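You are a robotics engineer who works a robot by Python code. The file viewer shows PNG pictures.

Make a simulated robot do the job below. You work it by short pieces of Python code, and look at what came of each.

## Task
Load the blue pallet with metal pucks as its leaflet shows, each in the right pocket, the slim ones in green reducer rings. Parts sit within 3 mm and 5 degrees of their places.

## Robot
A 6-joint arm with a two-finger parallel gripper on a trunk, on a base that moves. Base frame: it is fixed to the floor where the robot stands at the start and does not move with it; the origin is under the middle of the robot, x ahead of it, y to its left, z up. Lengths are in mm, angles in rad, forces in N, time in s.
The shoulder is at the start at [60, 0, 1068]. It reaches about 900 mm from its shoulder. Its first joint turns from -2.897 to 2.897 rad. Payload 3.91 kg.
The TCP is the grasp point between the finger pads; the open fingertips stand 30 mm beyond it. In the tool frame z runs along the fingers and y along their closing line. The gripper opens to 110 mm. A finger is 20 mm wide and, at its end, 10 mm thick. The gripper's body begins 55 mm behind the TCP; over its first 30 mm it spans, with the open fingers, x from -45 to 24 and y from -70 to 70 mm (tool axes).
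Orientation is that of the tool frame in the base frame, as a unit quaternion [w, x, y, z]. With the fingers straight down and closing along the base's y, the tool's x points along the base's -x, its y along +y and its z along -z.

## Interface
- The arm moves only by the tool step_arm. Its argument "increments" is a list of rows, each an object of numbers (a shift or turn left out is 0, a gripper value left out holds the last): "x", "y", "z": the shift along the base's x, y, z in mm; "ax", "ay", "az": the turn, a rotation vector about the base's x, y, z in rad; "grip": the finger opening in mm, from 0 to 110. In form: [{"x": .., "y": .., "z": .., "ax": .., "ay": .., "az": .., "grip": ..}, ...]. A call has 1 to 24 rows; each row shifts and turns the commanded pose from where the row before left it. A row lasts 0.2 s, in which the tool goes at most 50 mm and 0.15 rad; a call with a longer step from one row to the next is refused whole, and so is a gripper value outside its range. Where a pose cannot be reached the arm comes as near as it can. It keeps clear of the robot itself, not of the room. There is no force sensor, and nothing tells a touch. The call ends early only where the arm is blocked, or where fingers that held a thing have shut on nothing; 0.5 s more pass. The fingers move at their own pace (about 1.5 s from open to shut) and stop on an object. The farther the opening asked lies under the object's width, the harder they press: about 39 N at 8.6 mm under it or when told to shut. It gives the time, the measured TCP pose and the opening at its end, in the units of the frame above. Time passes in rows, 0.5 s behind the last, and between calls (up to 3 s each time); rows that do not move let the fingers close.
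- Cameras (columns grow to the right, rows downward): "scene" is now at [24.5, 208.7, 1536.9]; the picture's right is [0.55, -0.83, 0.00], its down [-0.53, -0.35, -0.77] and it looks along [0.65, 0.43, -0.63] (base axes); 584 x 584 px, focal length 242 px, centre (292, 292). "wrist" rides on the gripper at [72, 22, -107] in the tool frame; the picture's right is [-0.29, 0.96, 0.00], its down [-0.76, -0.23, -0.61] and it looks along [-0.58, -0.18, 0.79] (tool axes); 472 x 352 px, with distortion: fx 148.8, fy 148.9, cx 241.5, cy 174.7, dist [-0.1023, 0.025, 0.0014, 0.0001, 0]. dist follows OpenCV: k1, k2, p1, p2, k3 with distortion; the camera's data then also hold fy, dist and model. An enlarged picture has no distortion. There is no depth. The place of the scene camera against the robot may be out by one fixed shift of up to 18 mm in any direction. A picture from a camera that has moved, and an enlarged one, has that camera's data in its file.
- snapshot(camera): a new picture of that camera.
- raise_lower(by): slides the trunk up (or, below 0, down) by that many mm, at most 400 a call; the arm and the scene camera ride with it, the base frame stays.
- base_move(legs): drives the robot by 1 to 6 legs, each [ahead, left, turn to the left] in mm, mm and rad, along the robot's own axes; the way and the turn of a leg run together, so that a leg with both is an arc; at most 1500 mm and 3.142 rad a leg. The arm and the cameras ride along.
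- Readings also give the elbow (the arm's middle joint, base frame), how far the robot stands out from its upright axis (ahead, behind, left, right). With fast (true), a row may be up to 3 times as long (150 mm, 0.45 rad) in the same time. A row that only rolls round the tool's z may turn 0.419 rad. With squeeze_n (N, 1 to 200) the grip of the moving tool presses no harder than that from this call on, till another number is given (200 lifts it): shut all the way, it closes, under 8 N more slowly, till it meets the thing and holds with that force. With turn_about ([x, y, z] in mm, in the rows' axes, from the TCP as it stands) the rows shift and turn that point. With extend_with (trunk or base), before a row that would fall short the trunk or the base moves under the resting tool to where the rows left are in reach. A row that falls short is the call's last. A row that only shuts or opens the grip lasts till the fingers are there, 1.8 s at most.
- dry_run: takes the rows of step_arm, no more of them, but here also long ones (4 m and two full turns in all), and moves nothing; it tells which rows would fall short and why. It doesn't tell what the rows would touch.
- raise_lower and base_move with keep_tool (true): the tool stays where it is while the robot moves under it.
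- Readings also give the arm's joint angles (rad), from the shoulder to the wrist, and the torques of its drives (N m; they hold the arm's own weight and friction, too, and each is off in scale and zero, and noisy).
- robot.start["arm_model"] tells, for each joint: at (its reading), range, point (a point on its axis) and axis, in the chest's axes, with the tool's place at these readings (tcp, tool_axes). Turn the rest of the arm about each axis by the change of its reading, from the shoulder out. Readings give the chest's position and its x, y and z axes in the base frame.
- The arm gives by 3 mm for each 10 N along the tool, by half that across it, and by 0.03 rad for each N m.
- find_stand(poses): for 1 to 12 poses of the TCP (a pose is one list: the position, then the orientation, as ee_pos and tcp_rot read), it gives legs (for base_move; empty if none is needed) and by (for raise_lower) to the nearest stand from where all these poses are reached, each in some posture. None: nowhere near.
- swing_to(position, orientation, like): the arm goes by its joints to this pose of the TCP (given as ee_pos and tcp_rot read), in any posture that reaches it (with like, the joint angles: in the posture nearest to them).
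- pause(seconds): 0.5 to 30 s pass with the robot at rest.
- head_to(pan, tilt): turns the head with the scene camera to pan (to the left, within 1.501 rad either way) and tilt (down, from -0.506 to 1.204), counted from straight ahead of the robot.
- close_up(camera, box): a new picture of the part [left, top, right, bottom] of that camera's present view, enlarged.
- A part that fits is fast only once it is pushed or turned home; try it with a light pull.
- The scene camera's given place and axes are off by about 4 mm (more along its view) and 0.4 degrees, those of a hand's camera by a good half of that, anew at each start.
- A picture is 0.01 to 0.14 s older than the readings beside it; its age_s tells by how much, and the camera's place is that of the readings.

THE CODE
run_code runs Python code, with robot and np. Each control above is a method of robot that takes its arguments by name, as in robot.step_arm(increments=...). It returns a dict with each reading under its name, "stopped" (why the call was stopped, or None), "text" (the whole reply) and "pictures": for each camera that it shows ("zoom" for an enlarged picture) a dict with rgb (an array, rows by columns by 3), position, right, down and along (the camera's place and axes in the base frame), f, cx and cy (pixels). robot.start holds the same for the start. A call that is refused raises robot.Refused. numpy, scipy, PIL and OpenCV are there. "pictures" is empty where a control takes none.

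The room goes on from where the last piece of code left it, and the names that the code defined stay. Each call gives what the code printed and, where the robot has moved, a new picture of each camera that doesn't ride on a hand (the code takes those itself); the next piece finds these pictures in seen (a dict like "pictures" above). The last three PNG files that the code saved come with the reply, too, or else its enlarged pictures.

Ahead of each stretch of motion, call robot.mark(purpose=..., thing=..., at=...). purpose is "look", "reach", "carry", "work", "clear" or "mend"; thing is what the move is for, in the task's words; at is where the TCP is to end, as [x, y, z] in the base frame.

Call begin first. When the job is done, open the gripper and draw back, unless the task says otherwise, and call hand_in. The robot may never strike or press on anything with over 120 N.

Request:
begin()

```text
The code runs in /workdir/runs/start0.
time: 0.0
ee_pos: [467.5, -24.6, 1122.3]
tcp_rot: [0.0, 0.0, 1.0, 0.0]
opening: 110.1
joint angles: [0.063, 0.311, 0.0, 1.457, 0.0, 1.374, -0.063]
joint torques: [1.02, -10.66, 0.23, -7.96, 0.01, -0.08, 0.02]
elbow: [139.9, -2.9, 1424.0]
trunk travel left (down, up): [-508.0, 82.0]
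robot x, y, heading: [-1.6, 0.4, -0.004]
stands out: [511.0, 296.0, 296.0, 296.0]
chest position: [0.3, 0.6, 1067.2]
chest axes: [[1.0, 0.0, -0.0005], [0.0, 1.0, -0.0004], [0.0005, 0.0004, 1.0]]
head pan, tilt: [0.583, 0.686]
at 0 s; pictures: scene
```

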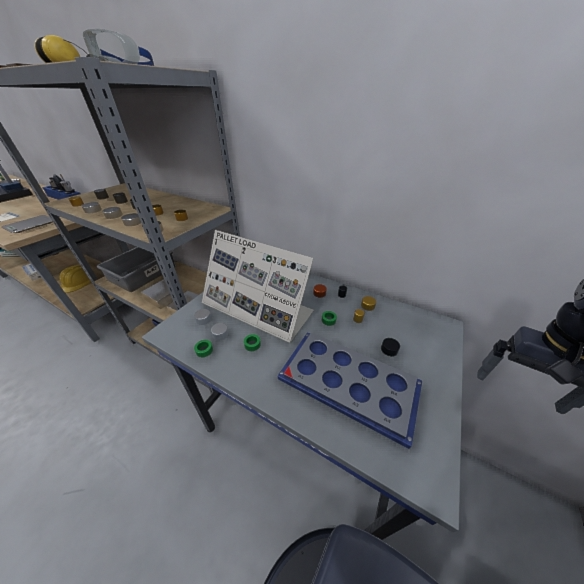

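```python
from PIL import Image
import json
print({k:v for k,v in robot.start.items() if k not in ('pictures','text')})
p=robot.start['pictures']['scene']; print({k:v for k,v in p.items() if k!='rgb'})
r=robot.close_up(camera='scene',box=[195,222,320,347])
z=r['pictures']['zoom']; print(z['rgb'].shape,{k:v for k,v in z.items() if k!='rgb'})
Image.fromarray(z['rgb']).save('leaf.png')
r=robot.close_up(camera='scene',box=[180,260,440,470])
Image.fromarray(r['pictures']['zoom']['rgb']).save('tab.png')
```

```text
{'stopped': None, 'time': 0.0, 'ee_pos': [467.5, -24.6, 1122.3], 'tcp_rot': [0.0, 0.0, 1.0, 0.0], 'opening': 110.1, 'joint angles': [0.063, 0.311, 0.0, 1.457, 0.0, 1.374, -0.063], 'joint torques': [1.02, -10.66, 0.23, -7.96, 0.01, -0.08, 0.02], 'elbow': [139.9, -2.9, 1424.0], 'trunk travel left (down, up)': [-508.0, 82.0], 'robot x, y, heading': [-1.6, 0.4, -0.004], 'stands out': [511.0, 296.0, 296.0, 296.0], 'chest position': [0.3, 0.6, 1067.2], 'chest axes': [[1.0, 0.0, -0.0005], [0.0, 1.0, -0.0004], [0.0005, 0.0004, 1.0]], 'head pan, tilt': [0.583, 0.686], 'arm_model': {'at': [0.06248, 0.31137, 0.0, 1.45718, 0.0, 1.37305, -0.06248], 'range': [[-2.86234, 2.86234], [-1.46608, 2.05949], [0.0, 0.0], [0.03491, 2.6529], [-2.86234, 2.86234], [-2.00713, 2.00713], [-3.00197, 3.00197]], 'point': [[59.5, -0.4, -165.4], [59.5, -0.4, 0.2], [92.8, -2.6, 104.2], [142.1, -5.8, 355.9], [241.4, -12.0, 305.4], [465.1, -26.0, 260.7], [465.1, -25.9, 190.7]], 'axis': [[0.0005, 0.0004, -1.0], [0.0625, 0.998, 0.0004], [0.0, 0.0, 0.0], [0.0625, 0.998, 0.0004], [0.9787, -0.0612, -0.1959], [0.0625, 0.998, 0.0004], [0.0005, 0.0004, -1.0]], 'slides': [False, False, False, False, False, False, False], 'tcp': [465.2, -25.9, 55.7], 'tool_axes': [[-1.0, 0.0001, -0.0005], [0.0001, 1.0, 0.0004],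 [0.0005, 0.0004, -1.0]]}}
{'position': array([  24.5,  208.7, 1536.9]), 'right': array([ 5.508e-01, -8.347e-01,  1.000e-04]), 'down': array([-0.5292, -0.3492, -0.7733]), 'along': array([ 0.6455,  0.4259, -0.634 ]), 'f': 242.0, 'cx': 292.0, 'cy': 292.0, 'age_s': 0.055}
(584, 584, 3) {'position': array([  24.5,  208.7, 1536.9]), 'right': array([ 5.508e-01, -8.347e-01,  1.000e-04]), 'down': array([-0.5292, -0.3492, -0.7733]), 'along': array([ 0.6455,  0.4259, -0.634 ]), 'f': 1130.7, 'cx': 453.2, 'cy': 327.0, 'age_s': 0.055}
at 0 s; pictures: leaf.png, tab.png
```

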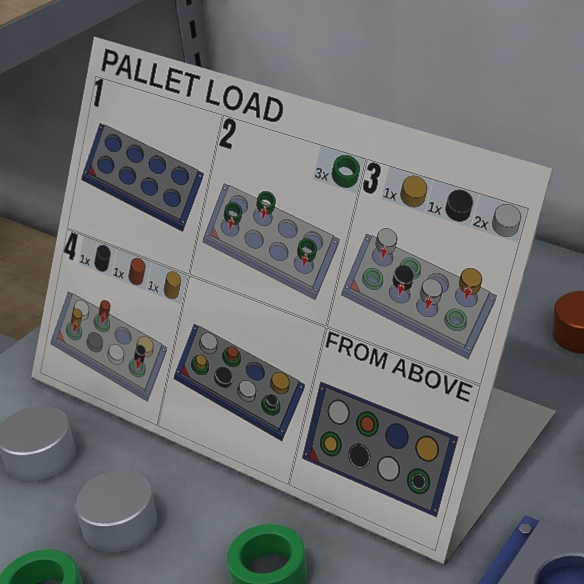

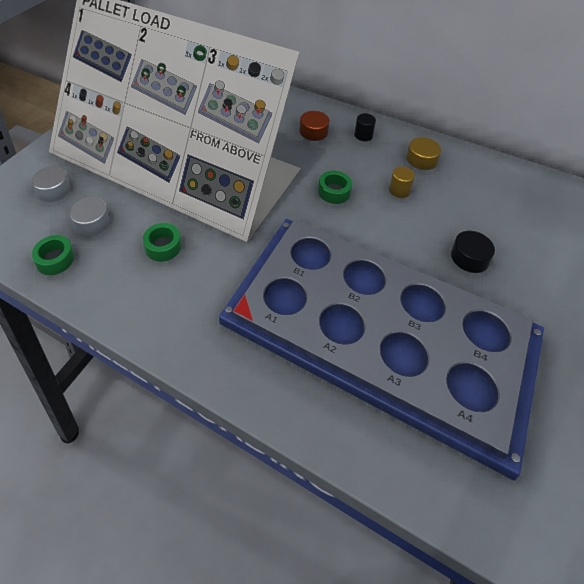

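```python
def zoom(box,name=None,cam='scene'):
    r=robot.close_up(camera=cam,box=[float(b) for b in box]); z=r['pictures']['zoom']
    if name: Image.fromarray(z['rgb']).save(name)
    return z
a=zoom([258,284,300,340]); b=zoom([202,266,244,312]); c=zoom([262,250,314,302]); d=zoom([232,243,276,290])
print(a['rgb'].shape,b['rgb'].shape)
im=Image.new('RGB',(1168,1168))
for i,x in enumerate([d,c,b,a]): im.paste(Image.fromarray(x['rgb']),((i%2)*584,(i//2)*584))
im.save('leaf.png')
zoom([55,160,205,260],'shelf.png')
zoom([300,270,410,370],'tab.png');
```

```text
(584, 584, 3) (584, 584, 3)
at 0 s; pictures: leaf.png, shelf.png, tab.png
```

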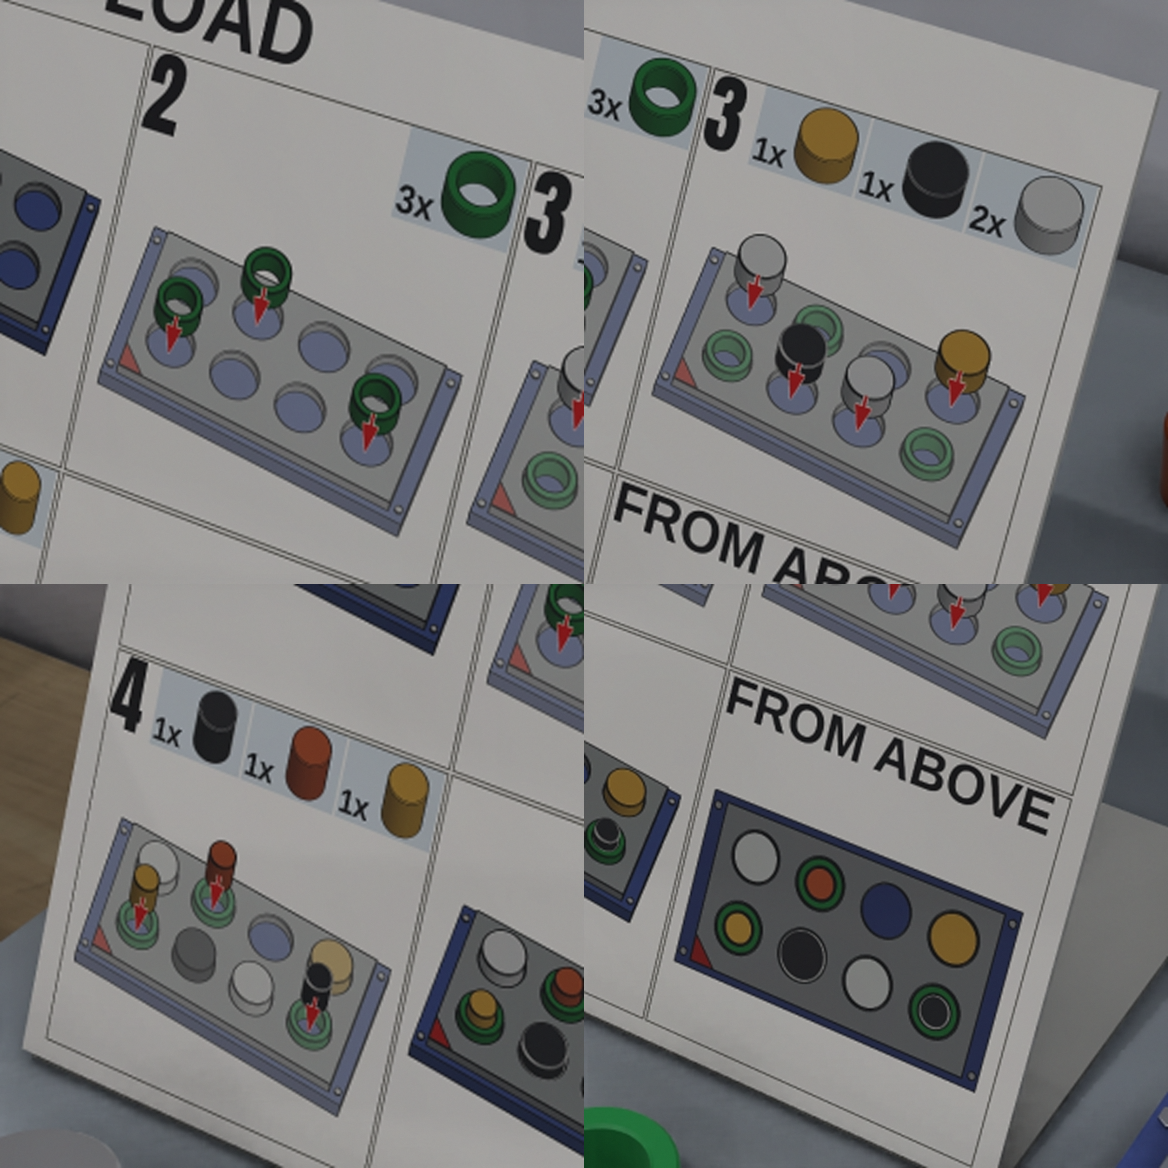

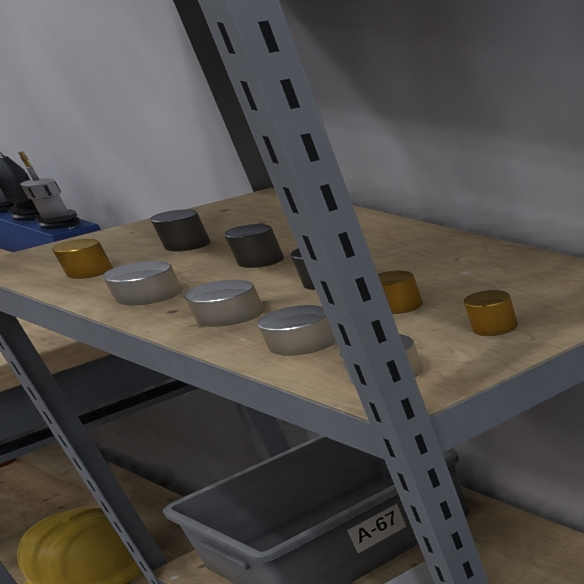

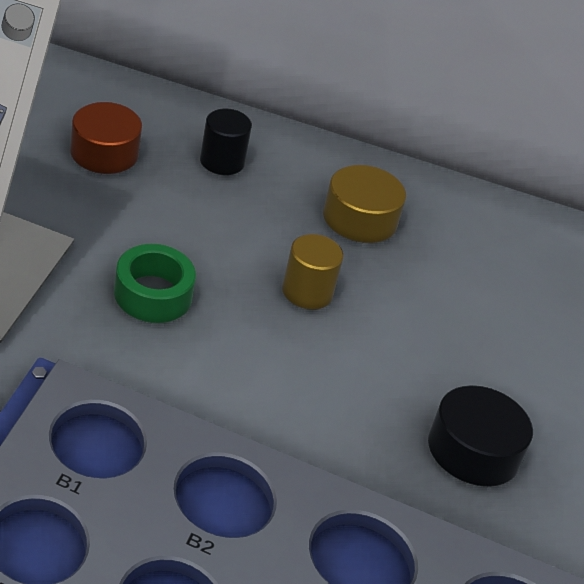

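```python
def ray(p,u,v):
    d=p['along']+p['right']*(u-p['cx'])/p['f']+p['down']*(v-p['cy'])/p.get('fy',p['f'])
    return np.array(p['position']),d/np.linalg.norm(d)
def onz(p,u,v,z):
    o,d=ray(p,u,v); return o+d*(z-o[2])/d[2]
def proj(p,X):
    X=np.asarray(X,float)-p['position']
    w=X@p['along']
    return np.stack([p['cx']+p['f']*(X@p['right'])/w,p['cy']+p.get('fy',p['f'])*(X@p['down'])/w],-1)
np.set_printoptions(precision=1,suppress=True)
S0=robot.start['pictures']['scene']
print('foot',onz(S0,211,431,0))
for z in (700,750,800,850,900):
    print(z)
    for n,(u,v) in dict(FL=(144,337),FR=(458,528),BR=(463,320),A1=(307,367),A4=(390,407),B1=(318,347),B4=(397,382),ring1=(204,348),ring2=(252,343),ring3=(329,318),sil=(203,316),cop=(319,291),leafL=(202,302),leafR=(290,342)).items():
        print('  ',n,onz(S0,u,v,z))
Image.fromarray(S0['rgb']).resize((1168,1168),Image.LANCZOS).save('s.png')
w=robot.snapshot(camera='wrist')['pictures']['wrist']
print({k:v for k,v in w.items() if k!='rgb'})
Image.fromarray(w['rgb']).resize((944,704),Image.LANCZOS).save('w.png')
```

```text
foot [248.5 928.1   0. ]
700
   FL [ 250.7 1146.3  700. ]
   FR [330.3 -85.  700. ]
   BR [1150.7  -27.7  700. ]
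   A1 [518.4 463.5 700. ]
   A4 [540.2 143.5 700. ]
   B1 [628.5 474.2 700. ]
   B4 [649.  148.6 700. ]
   ring1 [356.7 876.4 700. ]
   ring2 [489.6 723.5 700. ]
   ring3 [809.8 513.  700. ]
   sil [ 484.3 1030.9  700. ]
   cop [965.3 652.1 700. ]
   leafL [ 550.8 1115.9  700. ]
   leafR [585.  588.9 700. ]
750
   FL [ 237.2 1090.3  750. ]
   FR [312.1 -67.5 750. ]
   BR [1083.4  -13.5  750. ]
   A1 [488.9 448.2 750. ]
   A4 [509.4 147.4 750. ]
   B1 [592.4 458.3 750. ]
   B4 [611.7 152.2 750. ]
   ring1 [336.9 836.5 750. ]
   ring2 [461.8 692.8 750. ]
   ring3 [762.9 494.9 750. ]
   sil [456.8 981.8 750. ]
   cop [909.1 625.6 750. ]
   leafL [ 519.3 1061.7  750. ]
   leafR [551.5 566.2 750. ]
800
   FL [ 223.7 1034.3  800. ]
   FR [293.8 -49.9 800. ]
   BR [1016.1    0.6  800. ]
   A1 [459.4 433.  800. ]
   A4 [478.6 151.3 800. ]
   B1 [556.3 442.5 800. ]
   B4 [574.4 155.8 800. ]
   ring1 [317.  796.6 800. ]
   ring2 [434. 662. 800.]
   ring3 [716.  476.7 800. ]
   sil [429.3 932.7 800. ]
   cop [852.9 599.1 800. ]
   leafL [ 487.9 1007.5  800. ]
   leafR [518.  543.5 800. ]
850
   FL [210.2 978.2 850. ]
   FR [275.5 -32.4 850. ]
   BR [948.9  14.7 850. ]
   A1 [429.9 417.8 850. ]
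   A4 [447.8 155.2 850. ]
   B1 [520.2 426.6 850. ]
   B4 [537.1 159.4 850. ]
   ring1 [297.2 756.7 850. ]
   ring2 [406.3 631.3 850. ]
   ring3 [669.1 458.5 850. ]
   sil [401.9 883.5 850. ]
   cop [796.7 572.6 850. ]
   leafL [456.4 953.3 850. ]
   leafR [484.5 520.8 850. ]
900
   FL [196.6 922.2 900. ]
   FR [257.2 -14.9 900. ]
   BR [881.6  28.8 900. ]
   A1 [400.4 402.6 900. ]
   A4 [416.9 159.1 900. ]
   B1 [484.2 410.7 900. ]
   B4 [499.8 163.  900. ]
   ring1 [277.3 716.8 900. ]
   ring2 [378.5 600.5 900. ]
   ring3 [622.1 440.3 900. ]
   sil [374.4 834.4 900. ]
   cop [740.5 546.2 900. ]
   leafL [425.  899.1 900. ]
   leafR [451.  498.1 900. ]
{'position': array([ 395.4,   -4. , 1229.5]), 'right': array([ 0.3,  1. , -0. ]), 'down': array([ 0.8, -0.2,  0.6]), 'along': array([ 0.6, -0.2, -0.8]), 'f': 148.8, 'cx': 241.5, 'cy': 174.7, 'fy': 148.9, 'dist': array([-0.1,  0. ,  0. ,  0. ,  0. ]), 'model': 'radial', 'age_s': 0.053}
at 0 s; pictures: s.png, w.png
```

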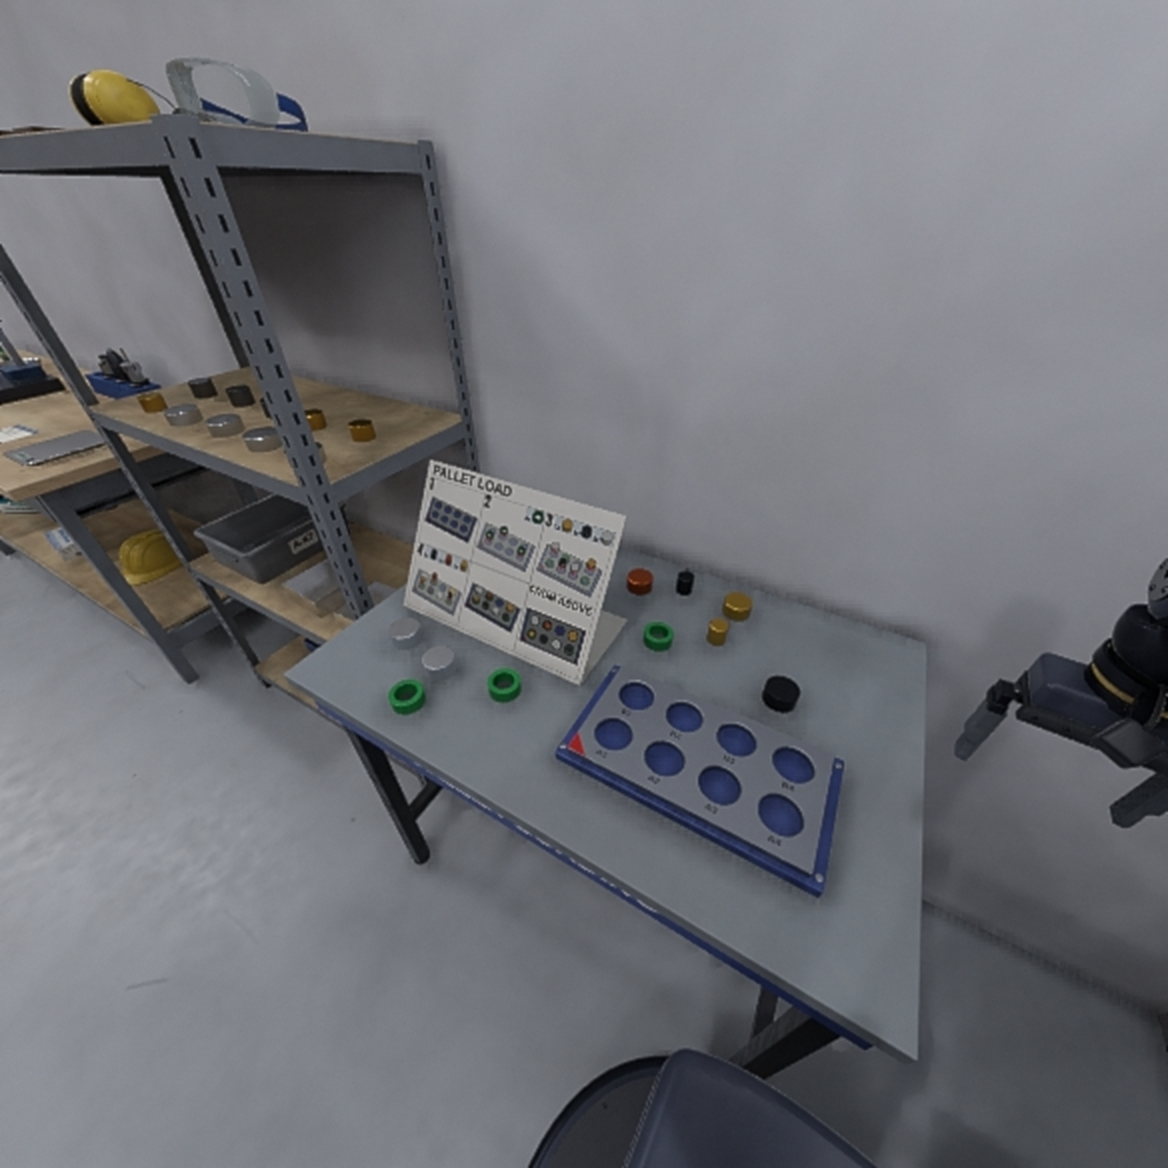

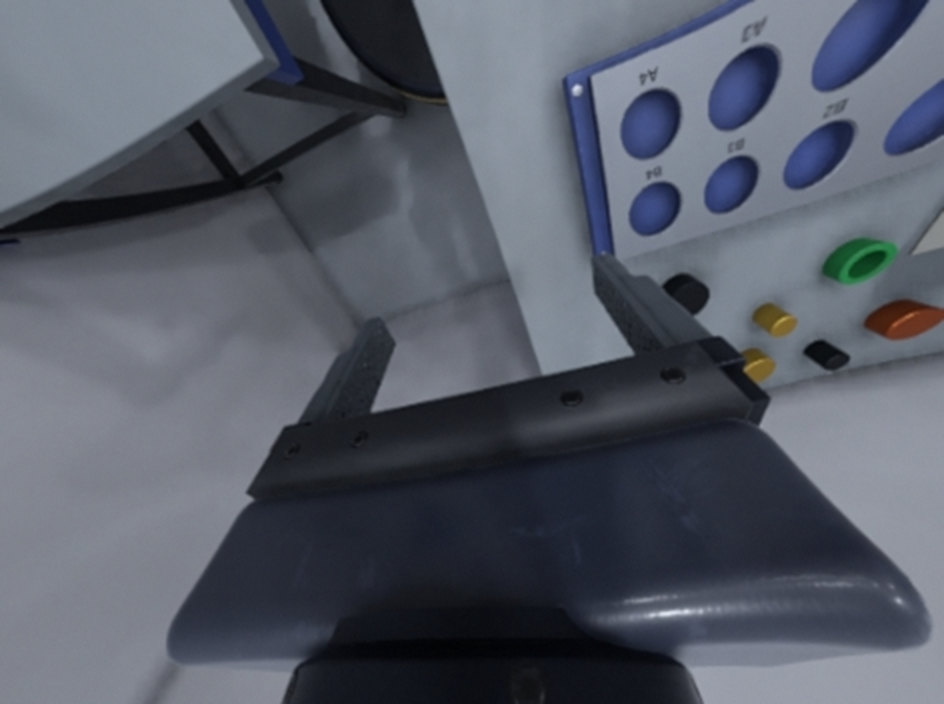

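```python
import cv2
np.set_printoptions(precision=3,suppress=True)
def ray(p,u,v):
    if p.get('dist') is not None:
        K=np.array([[p['f'],0,p['cx']],[0,p['fy'],p['cy']],[0,0,1]])
        xy=cv2.undistortPointsIter(np.array([[[u,v]]],float),K,np.array(p['dist'],float),None,None,(3,100,1e-9))[0,0]
    else: xy=((u-p['cx'])/p['f'],(v-p['cy'])/p.get('fy',p['f']))
    d=p['along']+p['right']*xy[0]+p['down']*xy[1]
    return np.array(p['position']),d/np.linalg.norm(d)
def tri(obs):
    A=np.zeros((3,3));b=np.zeros(3);rs=[ray(*o) for o in obs]
    for o,d in rs:
        M=np.eye(3)-np.outer(d,d);A+=M;b+=M@o
    X=np.linalg.solve(A,b)
    return X,[round(float(np.linalg.norm(np.cross(X-o,d))),1) for o,d in rs]
W0=w
for n,(s,ww) in dict(A4=((781,815),(651,123)),B4=((793,765),(654,208)),A3=((719,785),(744,88)),B3=((736,740),(731,184)),B2=((684,716),(819,153)),scr=((819,878),(577,90))).items():
    print(n,tri([(S0,s[0]/2,s[1]/2),(W0,ww[0]/2,ww[1]/2)]))
zw=zoom([270,0,472,200],'w.png','wrist');print({k:v for k,v in zw.items() if k!='rgb'},zw['rgb'].shape)
zs=zoom([270,300,430,460],'s.png');print({k:v for k,v in zs.items() if k!='rgb'})
```

```text
A4 (array([429.108, 156.616, 880.668]), [1.0, 1.0])
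B4 (array([515.255, 162.265, 876.43 ]), [0.3, 0.3])
A3 (array([423.834, 242.343, 880.231]), [1.0, 1.0])
B3 (array([509.524, 247.471, 877.45 ]), [1.1, 1.1])
B2 (array([502.729, 331.789, 880.369]), [0.3, 0.3])
scr (array([384.138,  92.922, 866.718]), [0.7, 0.7])
{'position': array([ 395.4,   -4. , 1229.5]), 'right': array([ 0.291,  0.957, -0.002]), 'down': array([ 0.76 , -0.23 ,  0.608]), 'along': array([ 0.581, -0.178, -0.794]), 'f': 234.2, 'cx': 44.2, 'cy': 308.1, 'age_s': 0.053} (351, 472, 3)
{'position': array([  24.5,  208.7, 1536.9]), 'right': array([ 0.551, -0.835,  0.   ]), 'down': array([-0.529, -0.349, -0.773]), 'along': array([ 0.645,  0.426, -0.634]), 'f': 883.4, 'cx': 80.3, 'cy': -29.2, 'age_s': 0.055}
at 0 s; pictures: w.png, s.png
```

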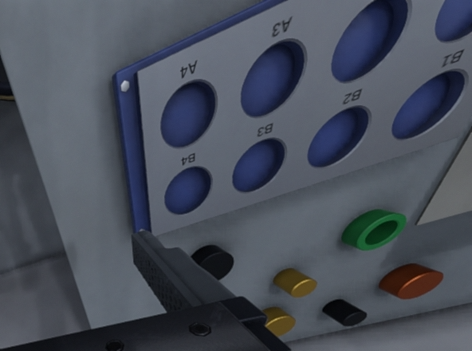

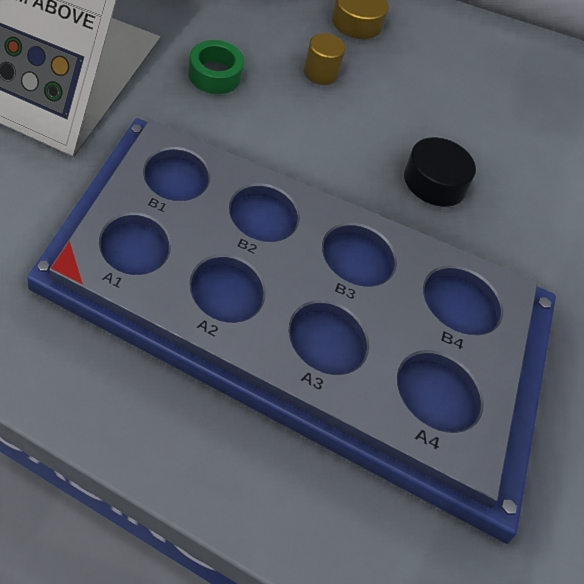

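```python
# keep sharp pictures from this head pose first
Z0={}
for n,b in dict(palL=[272,325,362,415],palR=[340,360,430,450],left=[185,295,275,385],back=[300,270,390,360],blk=[360,310,450,400]).items():
    Z0[n]=zoom(b)
robot.mark(purpose='look',thing='slim copper puck',at=[467.5,-24.6,1122.3])
r=robot.head_to(pan=-1.1,tilt=0.686); print(r['text'])
```

```text
time: 2.1
ee_pos: [467.2, -24.7, 1121.9]
tcp_rot: [-0.001, 0.0, 1.0, -0.001]
opening: 110.1
joint angles: [0.063, 0.311, 0.0, 1.459, 0.0, 1.372, -0.063]
joint torques: [0.56, -10.62, -0.11, -7.99, 0.01, -0.13, -0.01]
elbow: [139.9, -2.9, 1424.0]
trunk travel left (down, up): [-508.0, 82.0]
robot x, y, heading: [-1.6, 0.4, -0.004]
stands out: [511.0, 296.0, 296.0, 296.0]
chest position: [0.3, 0.6, 1067.2]
chest axes: [[1.0, 0.0, -0.0005], [0.0, 1.0, -0.0004], [0.0005, 0.0004, 1.0]]
head pan, tilt: [-1.101, 0.686]
at 2 s; pictures: scene, 015_zoom.png, 016_zoom.png, 017_zoom.png
```

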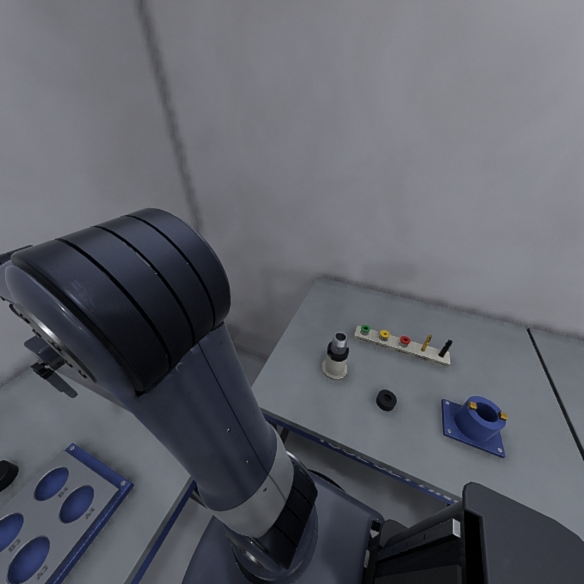

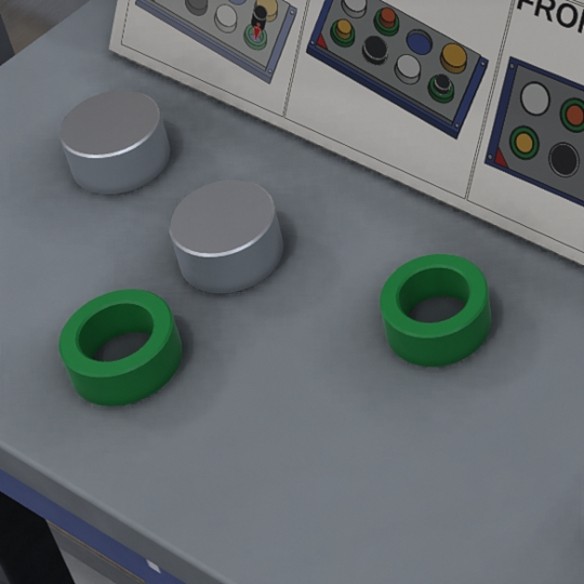

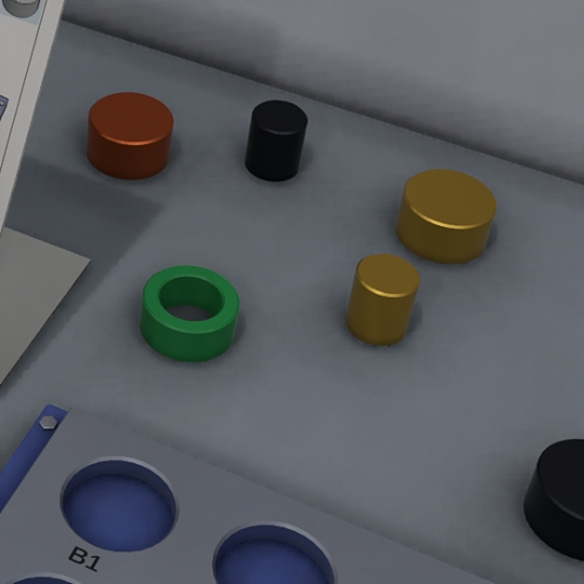

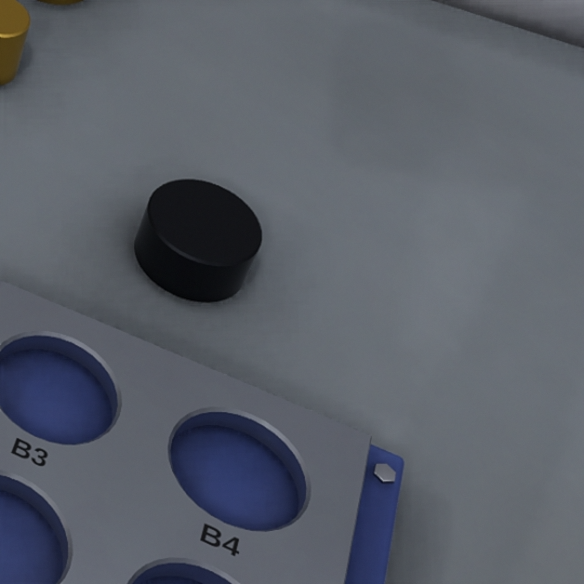

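```python
from scipy.optimize import least_squares
from scipy import ndimage as ndi
from scipy.spatial.transform import Rotation as Rot
S1=seen['scene']
np.set_printoptions(precision=1,suppress=True)
def proj(p,X):
    X=np.asarray(X,float)-p['position']
    w=X@p['along'];x=(X@p['right'])/w;y=(X@p['down'])/w
    if p.get('dist') is not None:
        k1,k2,p1,p2,k3=p['dist'];r2=x*x+y*y;s=1+k1*r2+k2*r2**2+k3*r2**3
        x,y=x*s+2*p1*x*y+p2*(r2+2*x*x),y*s+p1*(r2+2*y*y)+2*p2*x*y
    return np.stack([p['cx']+p['f']*x,p['cy']+p.get('fy',p['f'])*y],-1)
def circ(c,r,n=72,a=None):
    a=np.linspace(0,2*np.pi,n,endpoint=False) if a is None else a
    return np.asarray(c,float)+r*np.stack([np.cos(a),np.sin(a),0*a],-1)
def circfit(P):
    A=np.c_[2*P[:,0],2*P[:,1],np.ones(len(P))];s=np.linalg.lstsq(A,(P[:,:2]**2).sum(1),rcond=None)[0]
    return s[:2],np.sqrt(s[2]+s[0]**2+s[1]**2)
def man(p,pts,z):
    c,r=circfit(np.array([onz(p,u,v,z) for u,v in pts]));return c,round(2*r,1)
print('ring1',man(Z0['left'],[(59,347),(130,290),(173,322),(100,377)],875),man(Z0['left'],[(78,342),(128,303),(154,323),(105,362)],875))
print('ring2',man(Z0['left'],[(381,303),(440,254),(488,290),(430,338)],875),man(Z0['left'],[(398,300),(437,267),(470,291),(431,323)],875))
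print('sil1',man(Z0['left'],[(61,135),(125,91),(161,114),(97,158)],878))
print('sil2',man(Z0['left'],[(169,228),(235,180),(276,210),(211,257)],878))
print('ring3',man(Z0['back'],[(142,299),(190,266),(239,300),(190,333)],875))
print('cop',man(Z0['back'],[(89,119),(131,93),(173,118),(130,145)],878))
print('sblk',man(Z0['back'],[(252,116),(280,100),(307,118),(279,134)],890))
print('sbra',man(Z0['back'],[(356,275),(387,254),(419,278),(388,298)],890))
print('bra',man(Z0['back'],[(403,197),(447,170),(495,202),(450,231)],878))
print('blk',man(Z0['blk'],[(147,213),(195,180),(262,232),(215,266)],878))
print('B1',man(Z0['back'],[(61,503),(118,456),(180,504),(120,552)],880))
print('B4',man(Z0['blk'],[(167,452),(222,407),(311,485),(255,531)],880))
print('leg',onz(S0,420,515,800),onz(S0,410,513,800),onz(S0,372,528,300),onz(S0,372,528,200))
print('leaf',onz(S0,202,302,850),onz(S0,290,342,850),onz(S0,314,310,850))
for z in(1050,1080,1100,1120): print(z,onz(S0,215,230,z),onz(S0,313,257,z))
print(S1['position'])
```

```text
ring1 (array([290.4, 745.6]), np.float64(56.7)) (array([290.5, 745.9]), np.float64(38.2))
ring2 (array([400.8, 623.2]), np.float64(56.8)) (array([400.9, 623.6]), np.float64(38.1))
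sil1 (array([391.8, 867. ]), np.float64(56.9))
sil2 (array([375.8, 756.2]), np.float64(57.8))
ring3 (array([655.8, 453.1]), np.float64(56.8))
cop (array([784.9, 562.6]), np.float64(56.7))
sblk (array([826.9, 474.9]), np.float64(36.5))
sbra (array([722.6, 359.4]), np.float64(37.2))
bra (array([822.6, 355. ]), np.float64(58.5))
blk (array([648., 215.]), np.float64(57.2))
B1 (array([498. , 414.6]), np.float64(61.2))
B4 (array([514.3, 162.3]), np.float64(61.7))
leg [270.3  24.1 800. ] [261.4  43.7 800. ] [302.1  38.9 300. ] [324.5  25.2 200. ]
leaf [456.4 953.3 850. ] [484.5 520.8 850. ] [676.3 530.6 850. ]
1050 [ 701.2 1081.  1050. ] [ 742.4  585.4 1050. ]
1080 [ 659.5 1027.2 1080. ] [ 698.1  562.2 1080. ]
1100 [ 631.7  991.4 1100. ] [ 668.6  546.7 1100. ]
1120 [ 603.9  955.6 1120. ] [ 639.2  531.2 1120. ]
[ -13.8   63.9 1537. ]
at 2 s; pictures: none, as the robot has not moved
```

```python
robot.mark(purpose='look',thing='pallet and pucks',at=[467.5,-24.6,1122.3])
r=robot.head_to(pan=-0.1,tilt=0.95)
S2=robot.snapshot(camera='scene')['pictures']['scene']
print(S2['position'],proj(S2,[[785,563,870],[800,700,870],[639,531,1117]]))
c=proj(S2,[785,600,870]); 
zoom([max(0,c[0]-60),c[1]-60,max(0,c[0]-60)+120,c[1]+60],'z.png');
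```

```text
[  24.2  145.  1512.4] [[164.8 238.2]
 [129.4 238. ]
 [127.  204.6]]
at 4 s; pictures: scene, z.png
```

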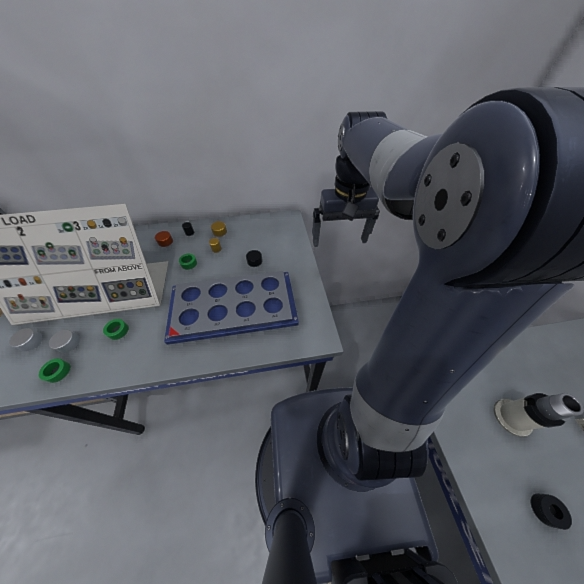

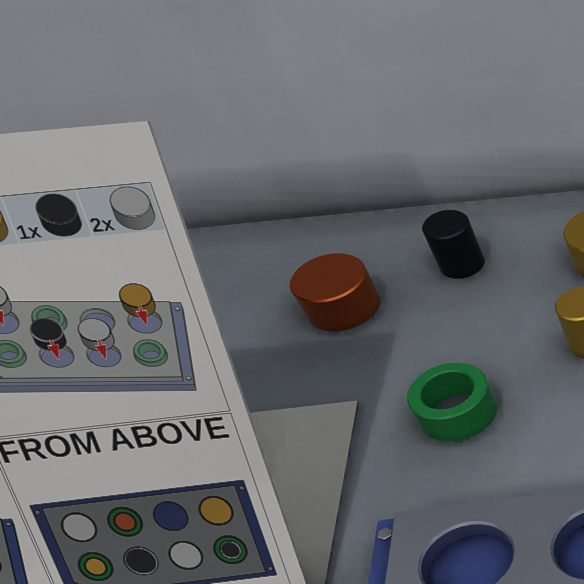

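```python
Z2={}
for n,b in dict(palL=[155,255,250,350],palR=[215,245,310,340],left=[0,305,95,400],r2=[70,280,165,375],back=[145,195,240,290]).items():
    Z2[n]=zoom(b)
print('chest',[onz(S2,u,v,880) for u,v in[(272,410),(290,397),(345,388),(275,480)]])
print(tri([(S2,277,403),(S0,336,527)]))
print('left foot',onz(S2,143,432,0),'leaf top right',tri([(S2,125,204),(S0,313,257)]))
print('table',[onz(S2,u,v,850) for u,v in[(343,351),(302,210),(135,224),(0,408)]])
print('right table',[onz(S1,u,v,850) for u,v in[(318,277),(250,395),(460,492)]])
AM=robot.start['arm_model']
q0=np.array(AM['at']);AP=np.array(AM['point']);AX=np.array(AM['axis']);RNG=np.array(AM['range'])
def fk(q):
    R=np.eye(3);t=np.zeros(3);pts=[]
    for i in range(7):
        pts.append(R@AP[i]+t)
        if i==2: continue
        Ri=Rot.from_rotvec(AX[i]/np.linalg.norm(AX[i])*(q[i]-q0[i])).as_matrix()
        t=t+R@(AP[i]-Ri@AP[i]);R=R@Ri
    return R@np.array(AM['tcp'])+t,R@np.array(AM['tool_axes']).T,np.array(pts)
def Q(R):
    x,y,z,w=Rot.from_matrix(R).as_quat();return [float(w),float(x),float(y),float(z)]
def RM(q): return Rot.from_quat([q[1],q[2],q[3],q[0]]).as_matrix()
RD=np.diag([-1.,1,-1])
def ori(yaw,lean=0):
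    # lean>0: fingers point forward (toward -tool x)
    return Rot.from_euler('z',yaw).as_matrix()@Rot.from_euler('y',-lean).as_matrix()@RD
for P in ([[827,475,885]+Q(ori(0)),[823,355,885]+Q(ori(0)),[392,867,885]+Q(ori(0)),[429,157,900]+Q(ori(0)),[413,410,900]+Q(ori(0))],):
    print(robot.find_stand(poses=P)['text'])
for j4 in (0.035,0.1,0.3,0.5,2.65):
    q=q0.copy();q[3]=j4;p=fk(q)[2];print(j4,np.linalg.norm(p[5]-p[1]))
zoom([240,330,400,490],'z.png');zoom([290,100,440,250],'z2.png');
```

```text
chest [array([134.7, 181.3, 880. ]), array([159.3, 135.9, 880. ]), array([166.5,  -3.1, 880. ]), array([  2.4, 182.2, 880. ])]
(array([150.1, 172.9, 833.5]), [8.3, 8.3])
left foot [250.4 935.    0. ] leaf top right (array([ 613.9,  518.5, 1136.2]), [0.8, 0.8])
table [array([273.5, -27.5, 850. ]), array([935.2,   7.6, 850. ]), array([911. , 718.4, 850. ]), array([213.3, 860.6, 850. ])]
right table [array([ 305.8, -844.1,  850. ]), array([ 259.2, -200.9,  850. ]), array([-287. , -226.6,  850. ])]
legs: [[225.0, 600.0, 0.0]]
by: -200.0
0.035 698.827435283016
0.1 696.1147588555489
0.3 683.1810264506599
0.5 663.4332184062837
2.65 115.43617143858805
at 4 s; pictures: scene, z.png, z2.png
```

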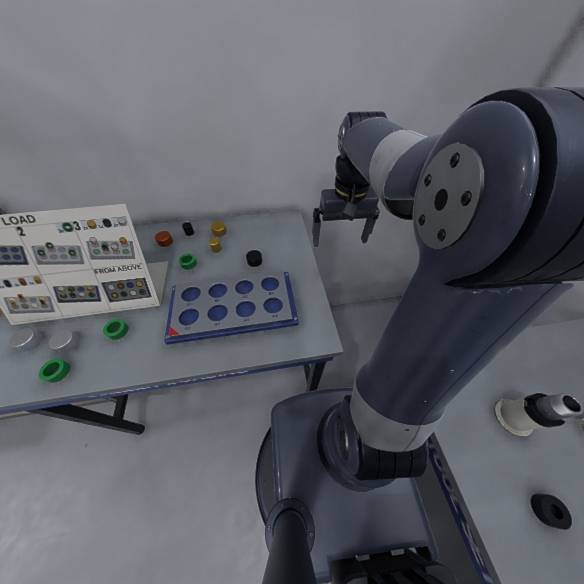

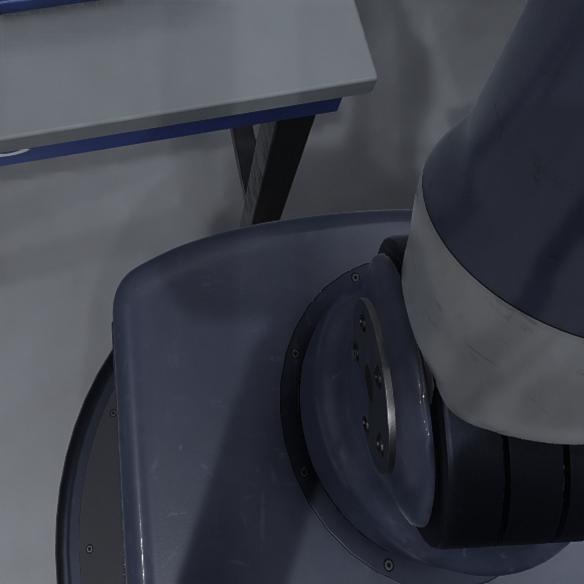

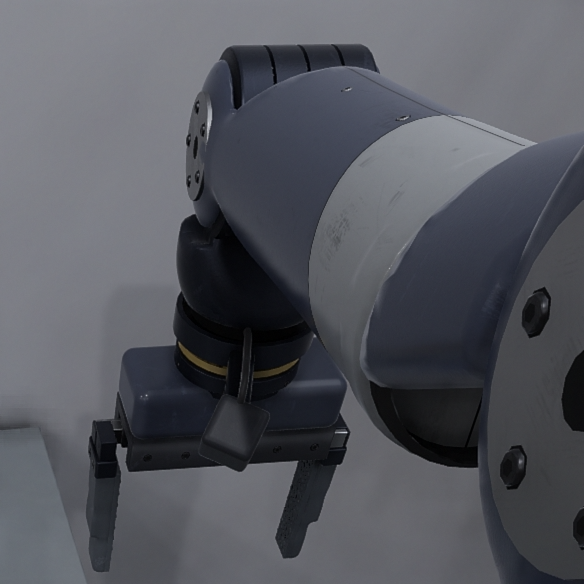

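```python
zc=zoom([240,330,400,490])
for z in (800,830,850,870,900):
    print(z,man(zc,[(355,276),(295,353),(303,475),(388,565)],z),[onz(zc,u,v,z)[:2] for u,v in[(400,210),(300,216),(200,240),(125,277)]])
print([onz(zc,u,v,850) for u,v in[(375,76),(0,140)]])
print('base rim',[onz(zc,u,v,200) for u,v in[(112,350),(70,450),(57,550)]],man(zc,[(112,350),(70,450),(57,550)],200))
print([onz(zc,u,v,z) for u,v,z in[(278,122,800),(315,116,800),(252,222,400),(252,222,300)]])
```

```text
800 (array([ 54.8, -17.6]), np.float64(181.5)) [array([184.4, -35. ]), array([187.8,  42.7]), array([178.3, 121.2]), array([158.3, 179.3])]
830 (array([ 53.5, -10.7]), np.float64(173.9)) [array([177.7, -27.4]), array([181.,  47.]), array([171.8, 122.2]), array([152.6, 177.9])]
850 (array([52.7, -6.2]), np.float64(168.8)) [array([173.2, -22.3]), array([176.4,  49.9]), array([167.5, 122.9]), array([148.9, 176.9])]
870 (array([51.8, -1.6]), np.float64(163.7)) [array([168.7, -17.3]), array([171.8,  52.8]), array([163.2, 123.6]), array([145.1, 176. ])]
900 (array([50.5,  5.3]), np.float64(156.1)) [array([161.9,  -9.7]), array([164.9,  57.1]), array([156.7, 124.6]), array([139.5, 174.5])]
[array([274.1, -26.9, 850. ]), array([253. , 264.9, 850. ])]
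base rim [array([185.1, 230.3, 200. ]), array([ 81.4, 287.5, 200. ]), array([-14.9, 304.8, 200. ])] (array([-25.4, -29.1]), np.float64(668.1))
[array([262.2,  47.9, 800. ]), array([264.1,  16.9, 800. ]), array([278.8,  43.7, 400. ]), array([301.6,  34.6, 300. ])]
at 4 s; pictures: 033_zoom.png
```

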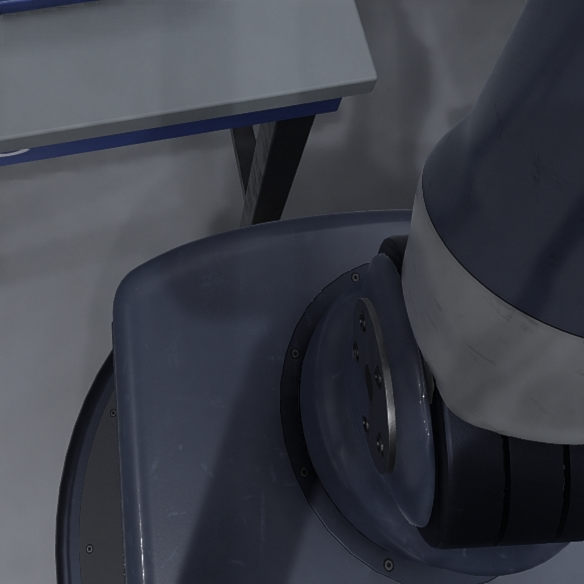

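```python
robot.mark(purpose='reach',thing='green reducer ring',at=[502,375,1122])
r=robot.base_move(legs=[[-3,130,0],[38,270,0]]);print(r['text'])
W1=robot.snapshot(camera='wrist')['pictures']['wrist']
Image.fromarray(W1['rgb']).resize((944,704),Image.LANCZOS).save('w.png')
```

```text
time: 6.8
ee_pos: [501.3, 376.7, 1123.7]
tcp_rot: [-0.002, -0.002, 1.0, -0.001]
opening: 110.1
joint angles: [0.063, 0.312, 0.0, 1.456, 0.0, 1.374, -0.063]
joint torques: [0.98, -11.3, -0.14, -8.24, 0.04, -0.13, -0.03]
elbow: [177.3, 394.2, 1423.2]
trunk travel left (down, up): [-508.0, 82.0]
robot x, y, heading: [34.9, 395.6, 0.008]
stands out: [511.0, 296.0, 296.0, 296.0]
chest position: [34.1, 399.2, 1067.1]
chest axes: [[1.0, 0.0044, -0.0005], [-0.0044, 1.0, -0.0005], [0.0005, 0.0005, 1.0]]
head pan, tilt: [-0.101, 0.949]
at 7 s; pictures: scene, w.png
```

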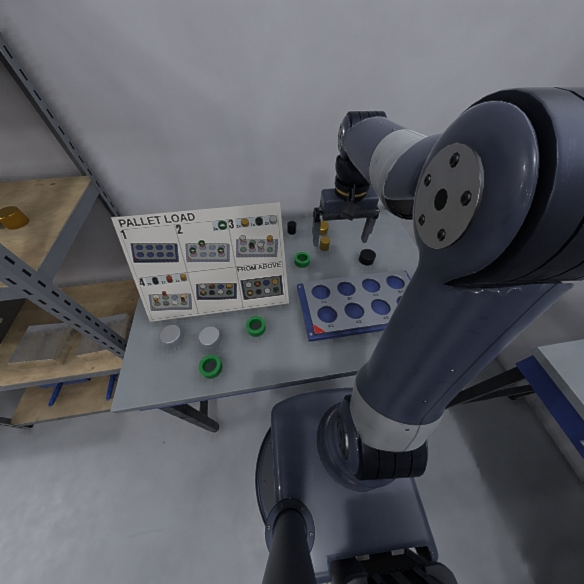

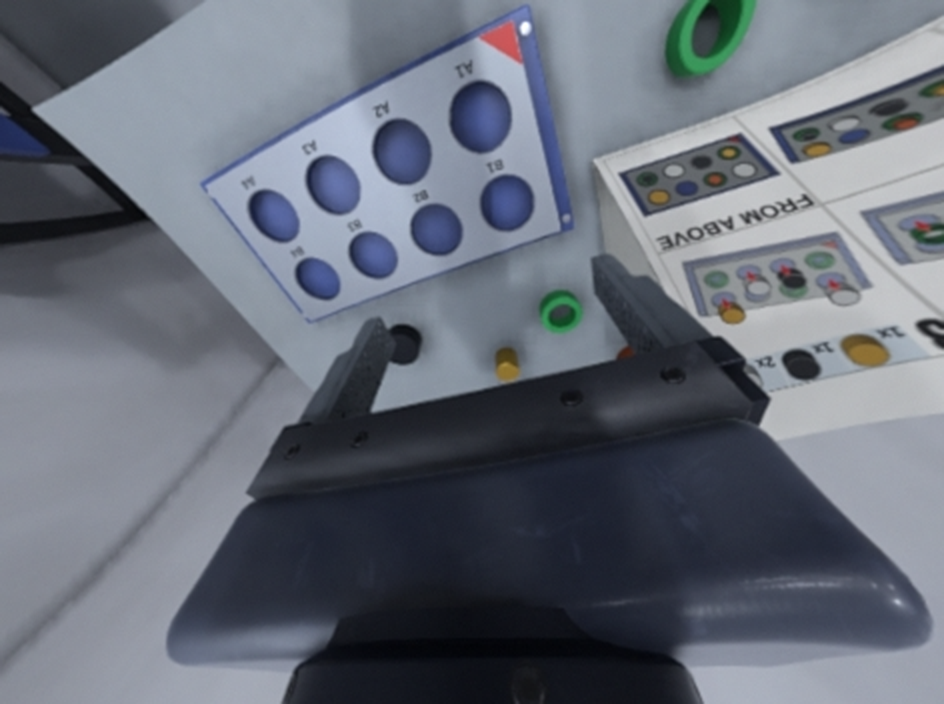

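```python
S3=seen['scene']; last=r
def look(cam,X,rad,full=None,name=None):
    full=full or robot.snapshot(camera=cam)['pictures'][cam]
    X=np.asarray(X,float)
    P=proj(full,np.vstack([circ(X+[0,0,3],rad,24),circ(X-[0,0,25],rad,24)]))
    lo,hi=P.min(0),P.max(0);c=(lo+hi)/2;H,Wd=full['rgb'].shape[:2]
    s=max((hi-lo)[0]/Wd,(hi-lo)[1]/H,1/8);s=min(s,1)
    hw=np.array([Wd,H])*s/2
    c=np.clip(c,hw,np.array([Wd,H])-hw)
    return zoom([*(c-hw),*(c+hw)],name,cam)
def sheet(ims,name,cols=3,scale=1):
    ims=[i['rgb'] if isinstance(i,dict) else i for i in ims]
    h=max(i.shape[0] for i in ims);w=max(i.shape[1] for i in ims);rows=-(-len(ims)//cols)
    out=np.zeros((h*rows,w*min(cols,len(ims)),3),np.uint8)
    for k,i in enumerate(ims): out[(k//cols)*h:(k//cols)*h+i.shape[0],(k%cols)*w:(k%cols)*w+i.shape[1]]=i
    im=Image.fromarray(out)
    if scale!=1: im=im.resize((int(im.width*scale),int(im.height*scale)),Image.LANCZOS)
    im.save(name)
def pockets(x,y,z,th,pitch=85):
    ex=np.array([np.cos(th),np.sin(th),0]);ey=np.array([-np.sin(th),np.cos(th),0])
    return {f'{"AB"[i]}{j+1}':np.array([x,y,z])+ex*pitch*(i-.5)+ey*pitch*(1.5-j) for i in range(2) for j in range(4)}
PK=pockets(464,286,880,0.065)
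ZW1={n:look('wrist',PK[n],40,W1) for n in PK}
ZW1['ring3']=look('wrist',[656,453,875],40,W1)
sheet(list(ZW1.values()),'w.png')
OBJ=dict(ring1=[290.4,745.6,875],ring2=[400.8,623.3,875],ring3=[655.8,453.1,875],sil1=[391.8,867,878],sil2=[375.8,756.2,878],blk=[648,215,878],bra=[822.6,355,878],sbra=[722.6,359.4,890],sblk=[826.9,474.9,890])
ZS3={n:look('scene',X,45,S3) for n,X in {**PK,**OBJ}.items()}
sheet([ZS3[n] for n in ['A1','B1','B3','ring1','ring2','ring3']],'s.png')
```

```text
at 7 s; pictures: w.png, s.png
```

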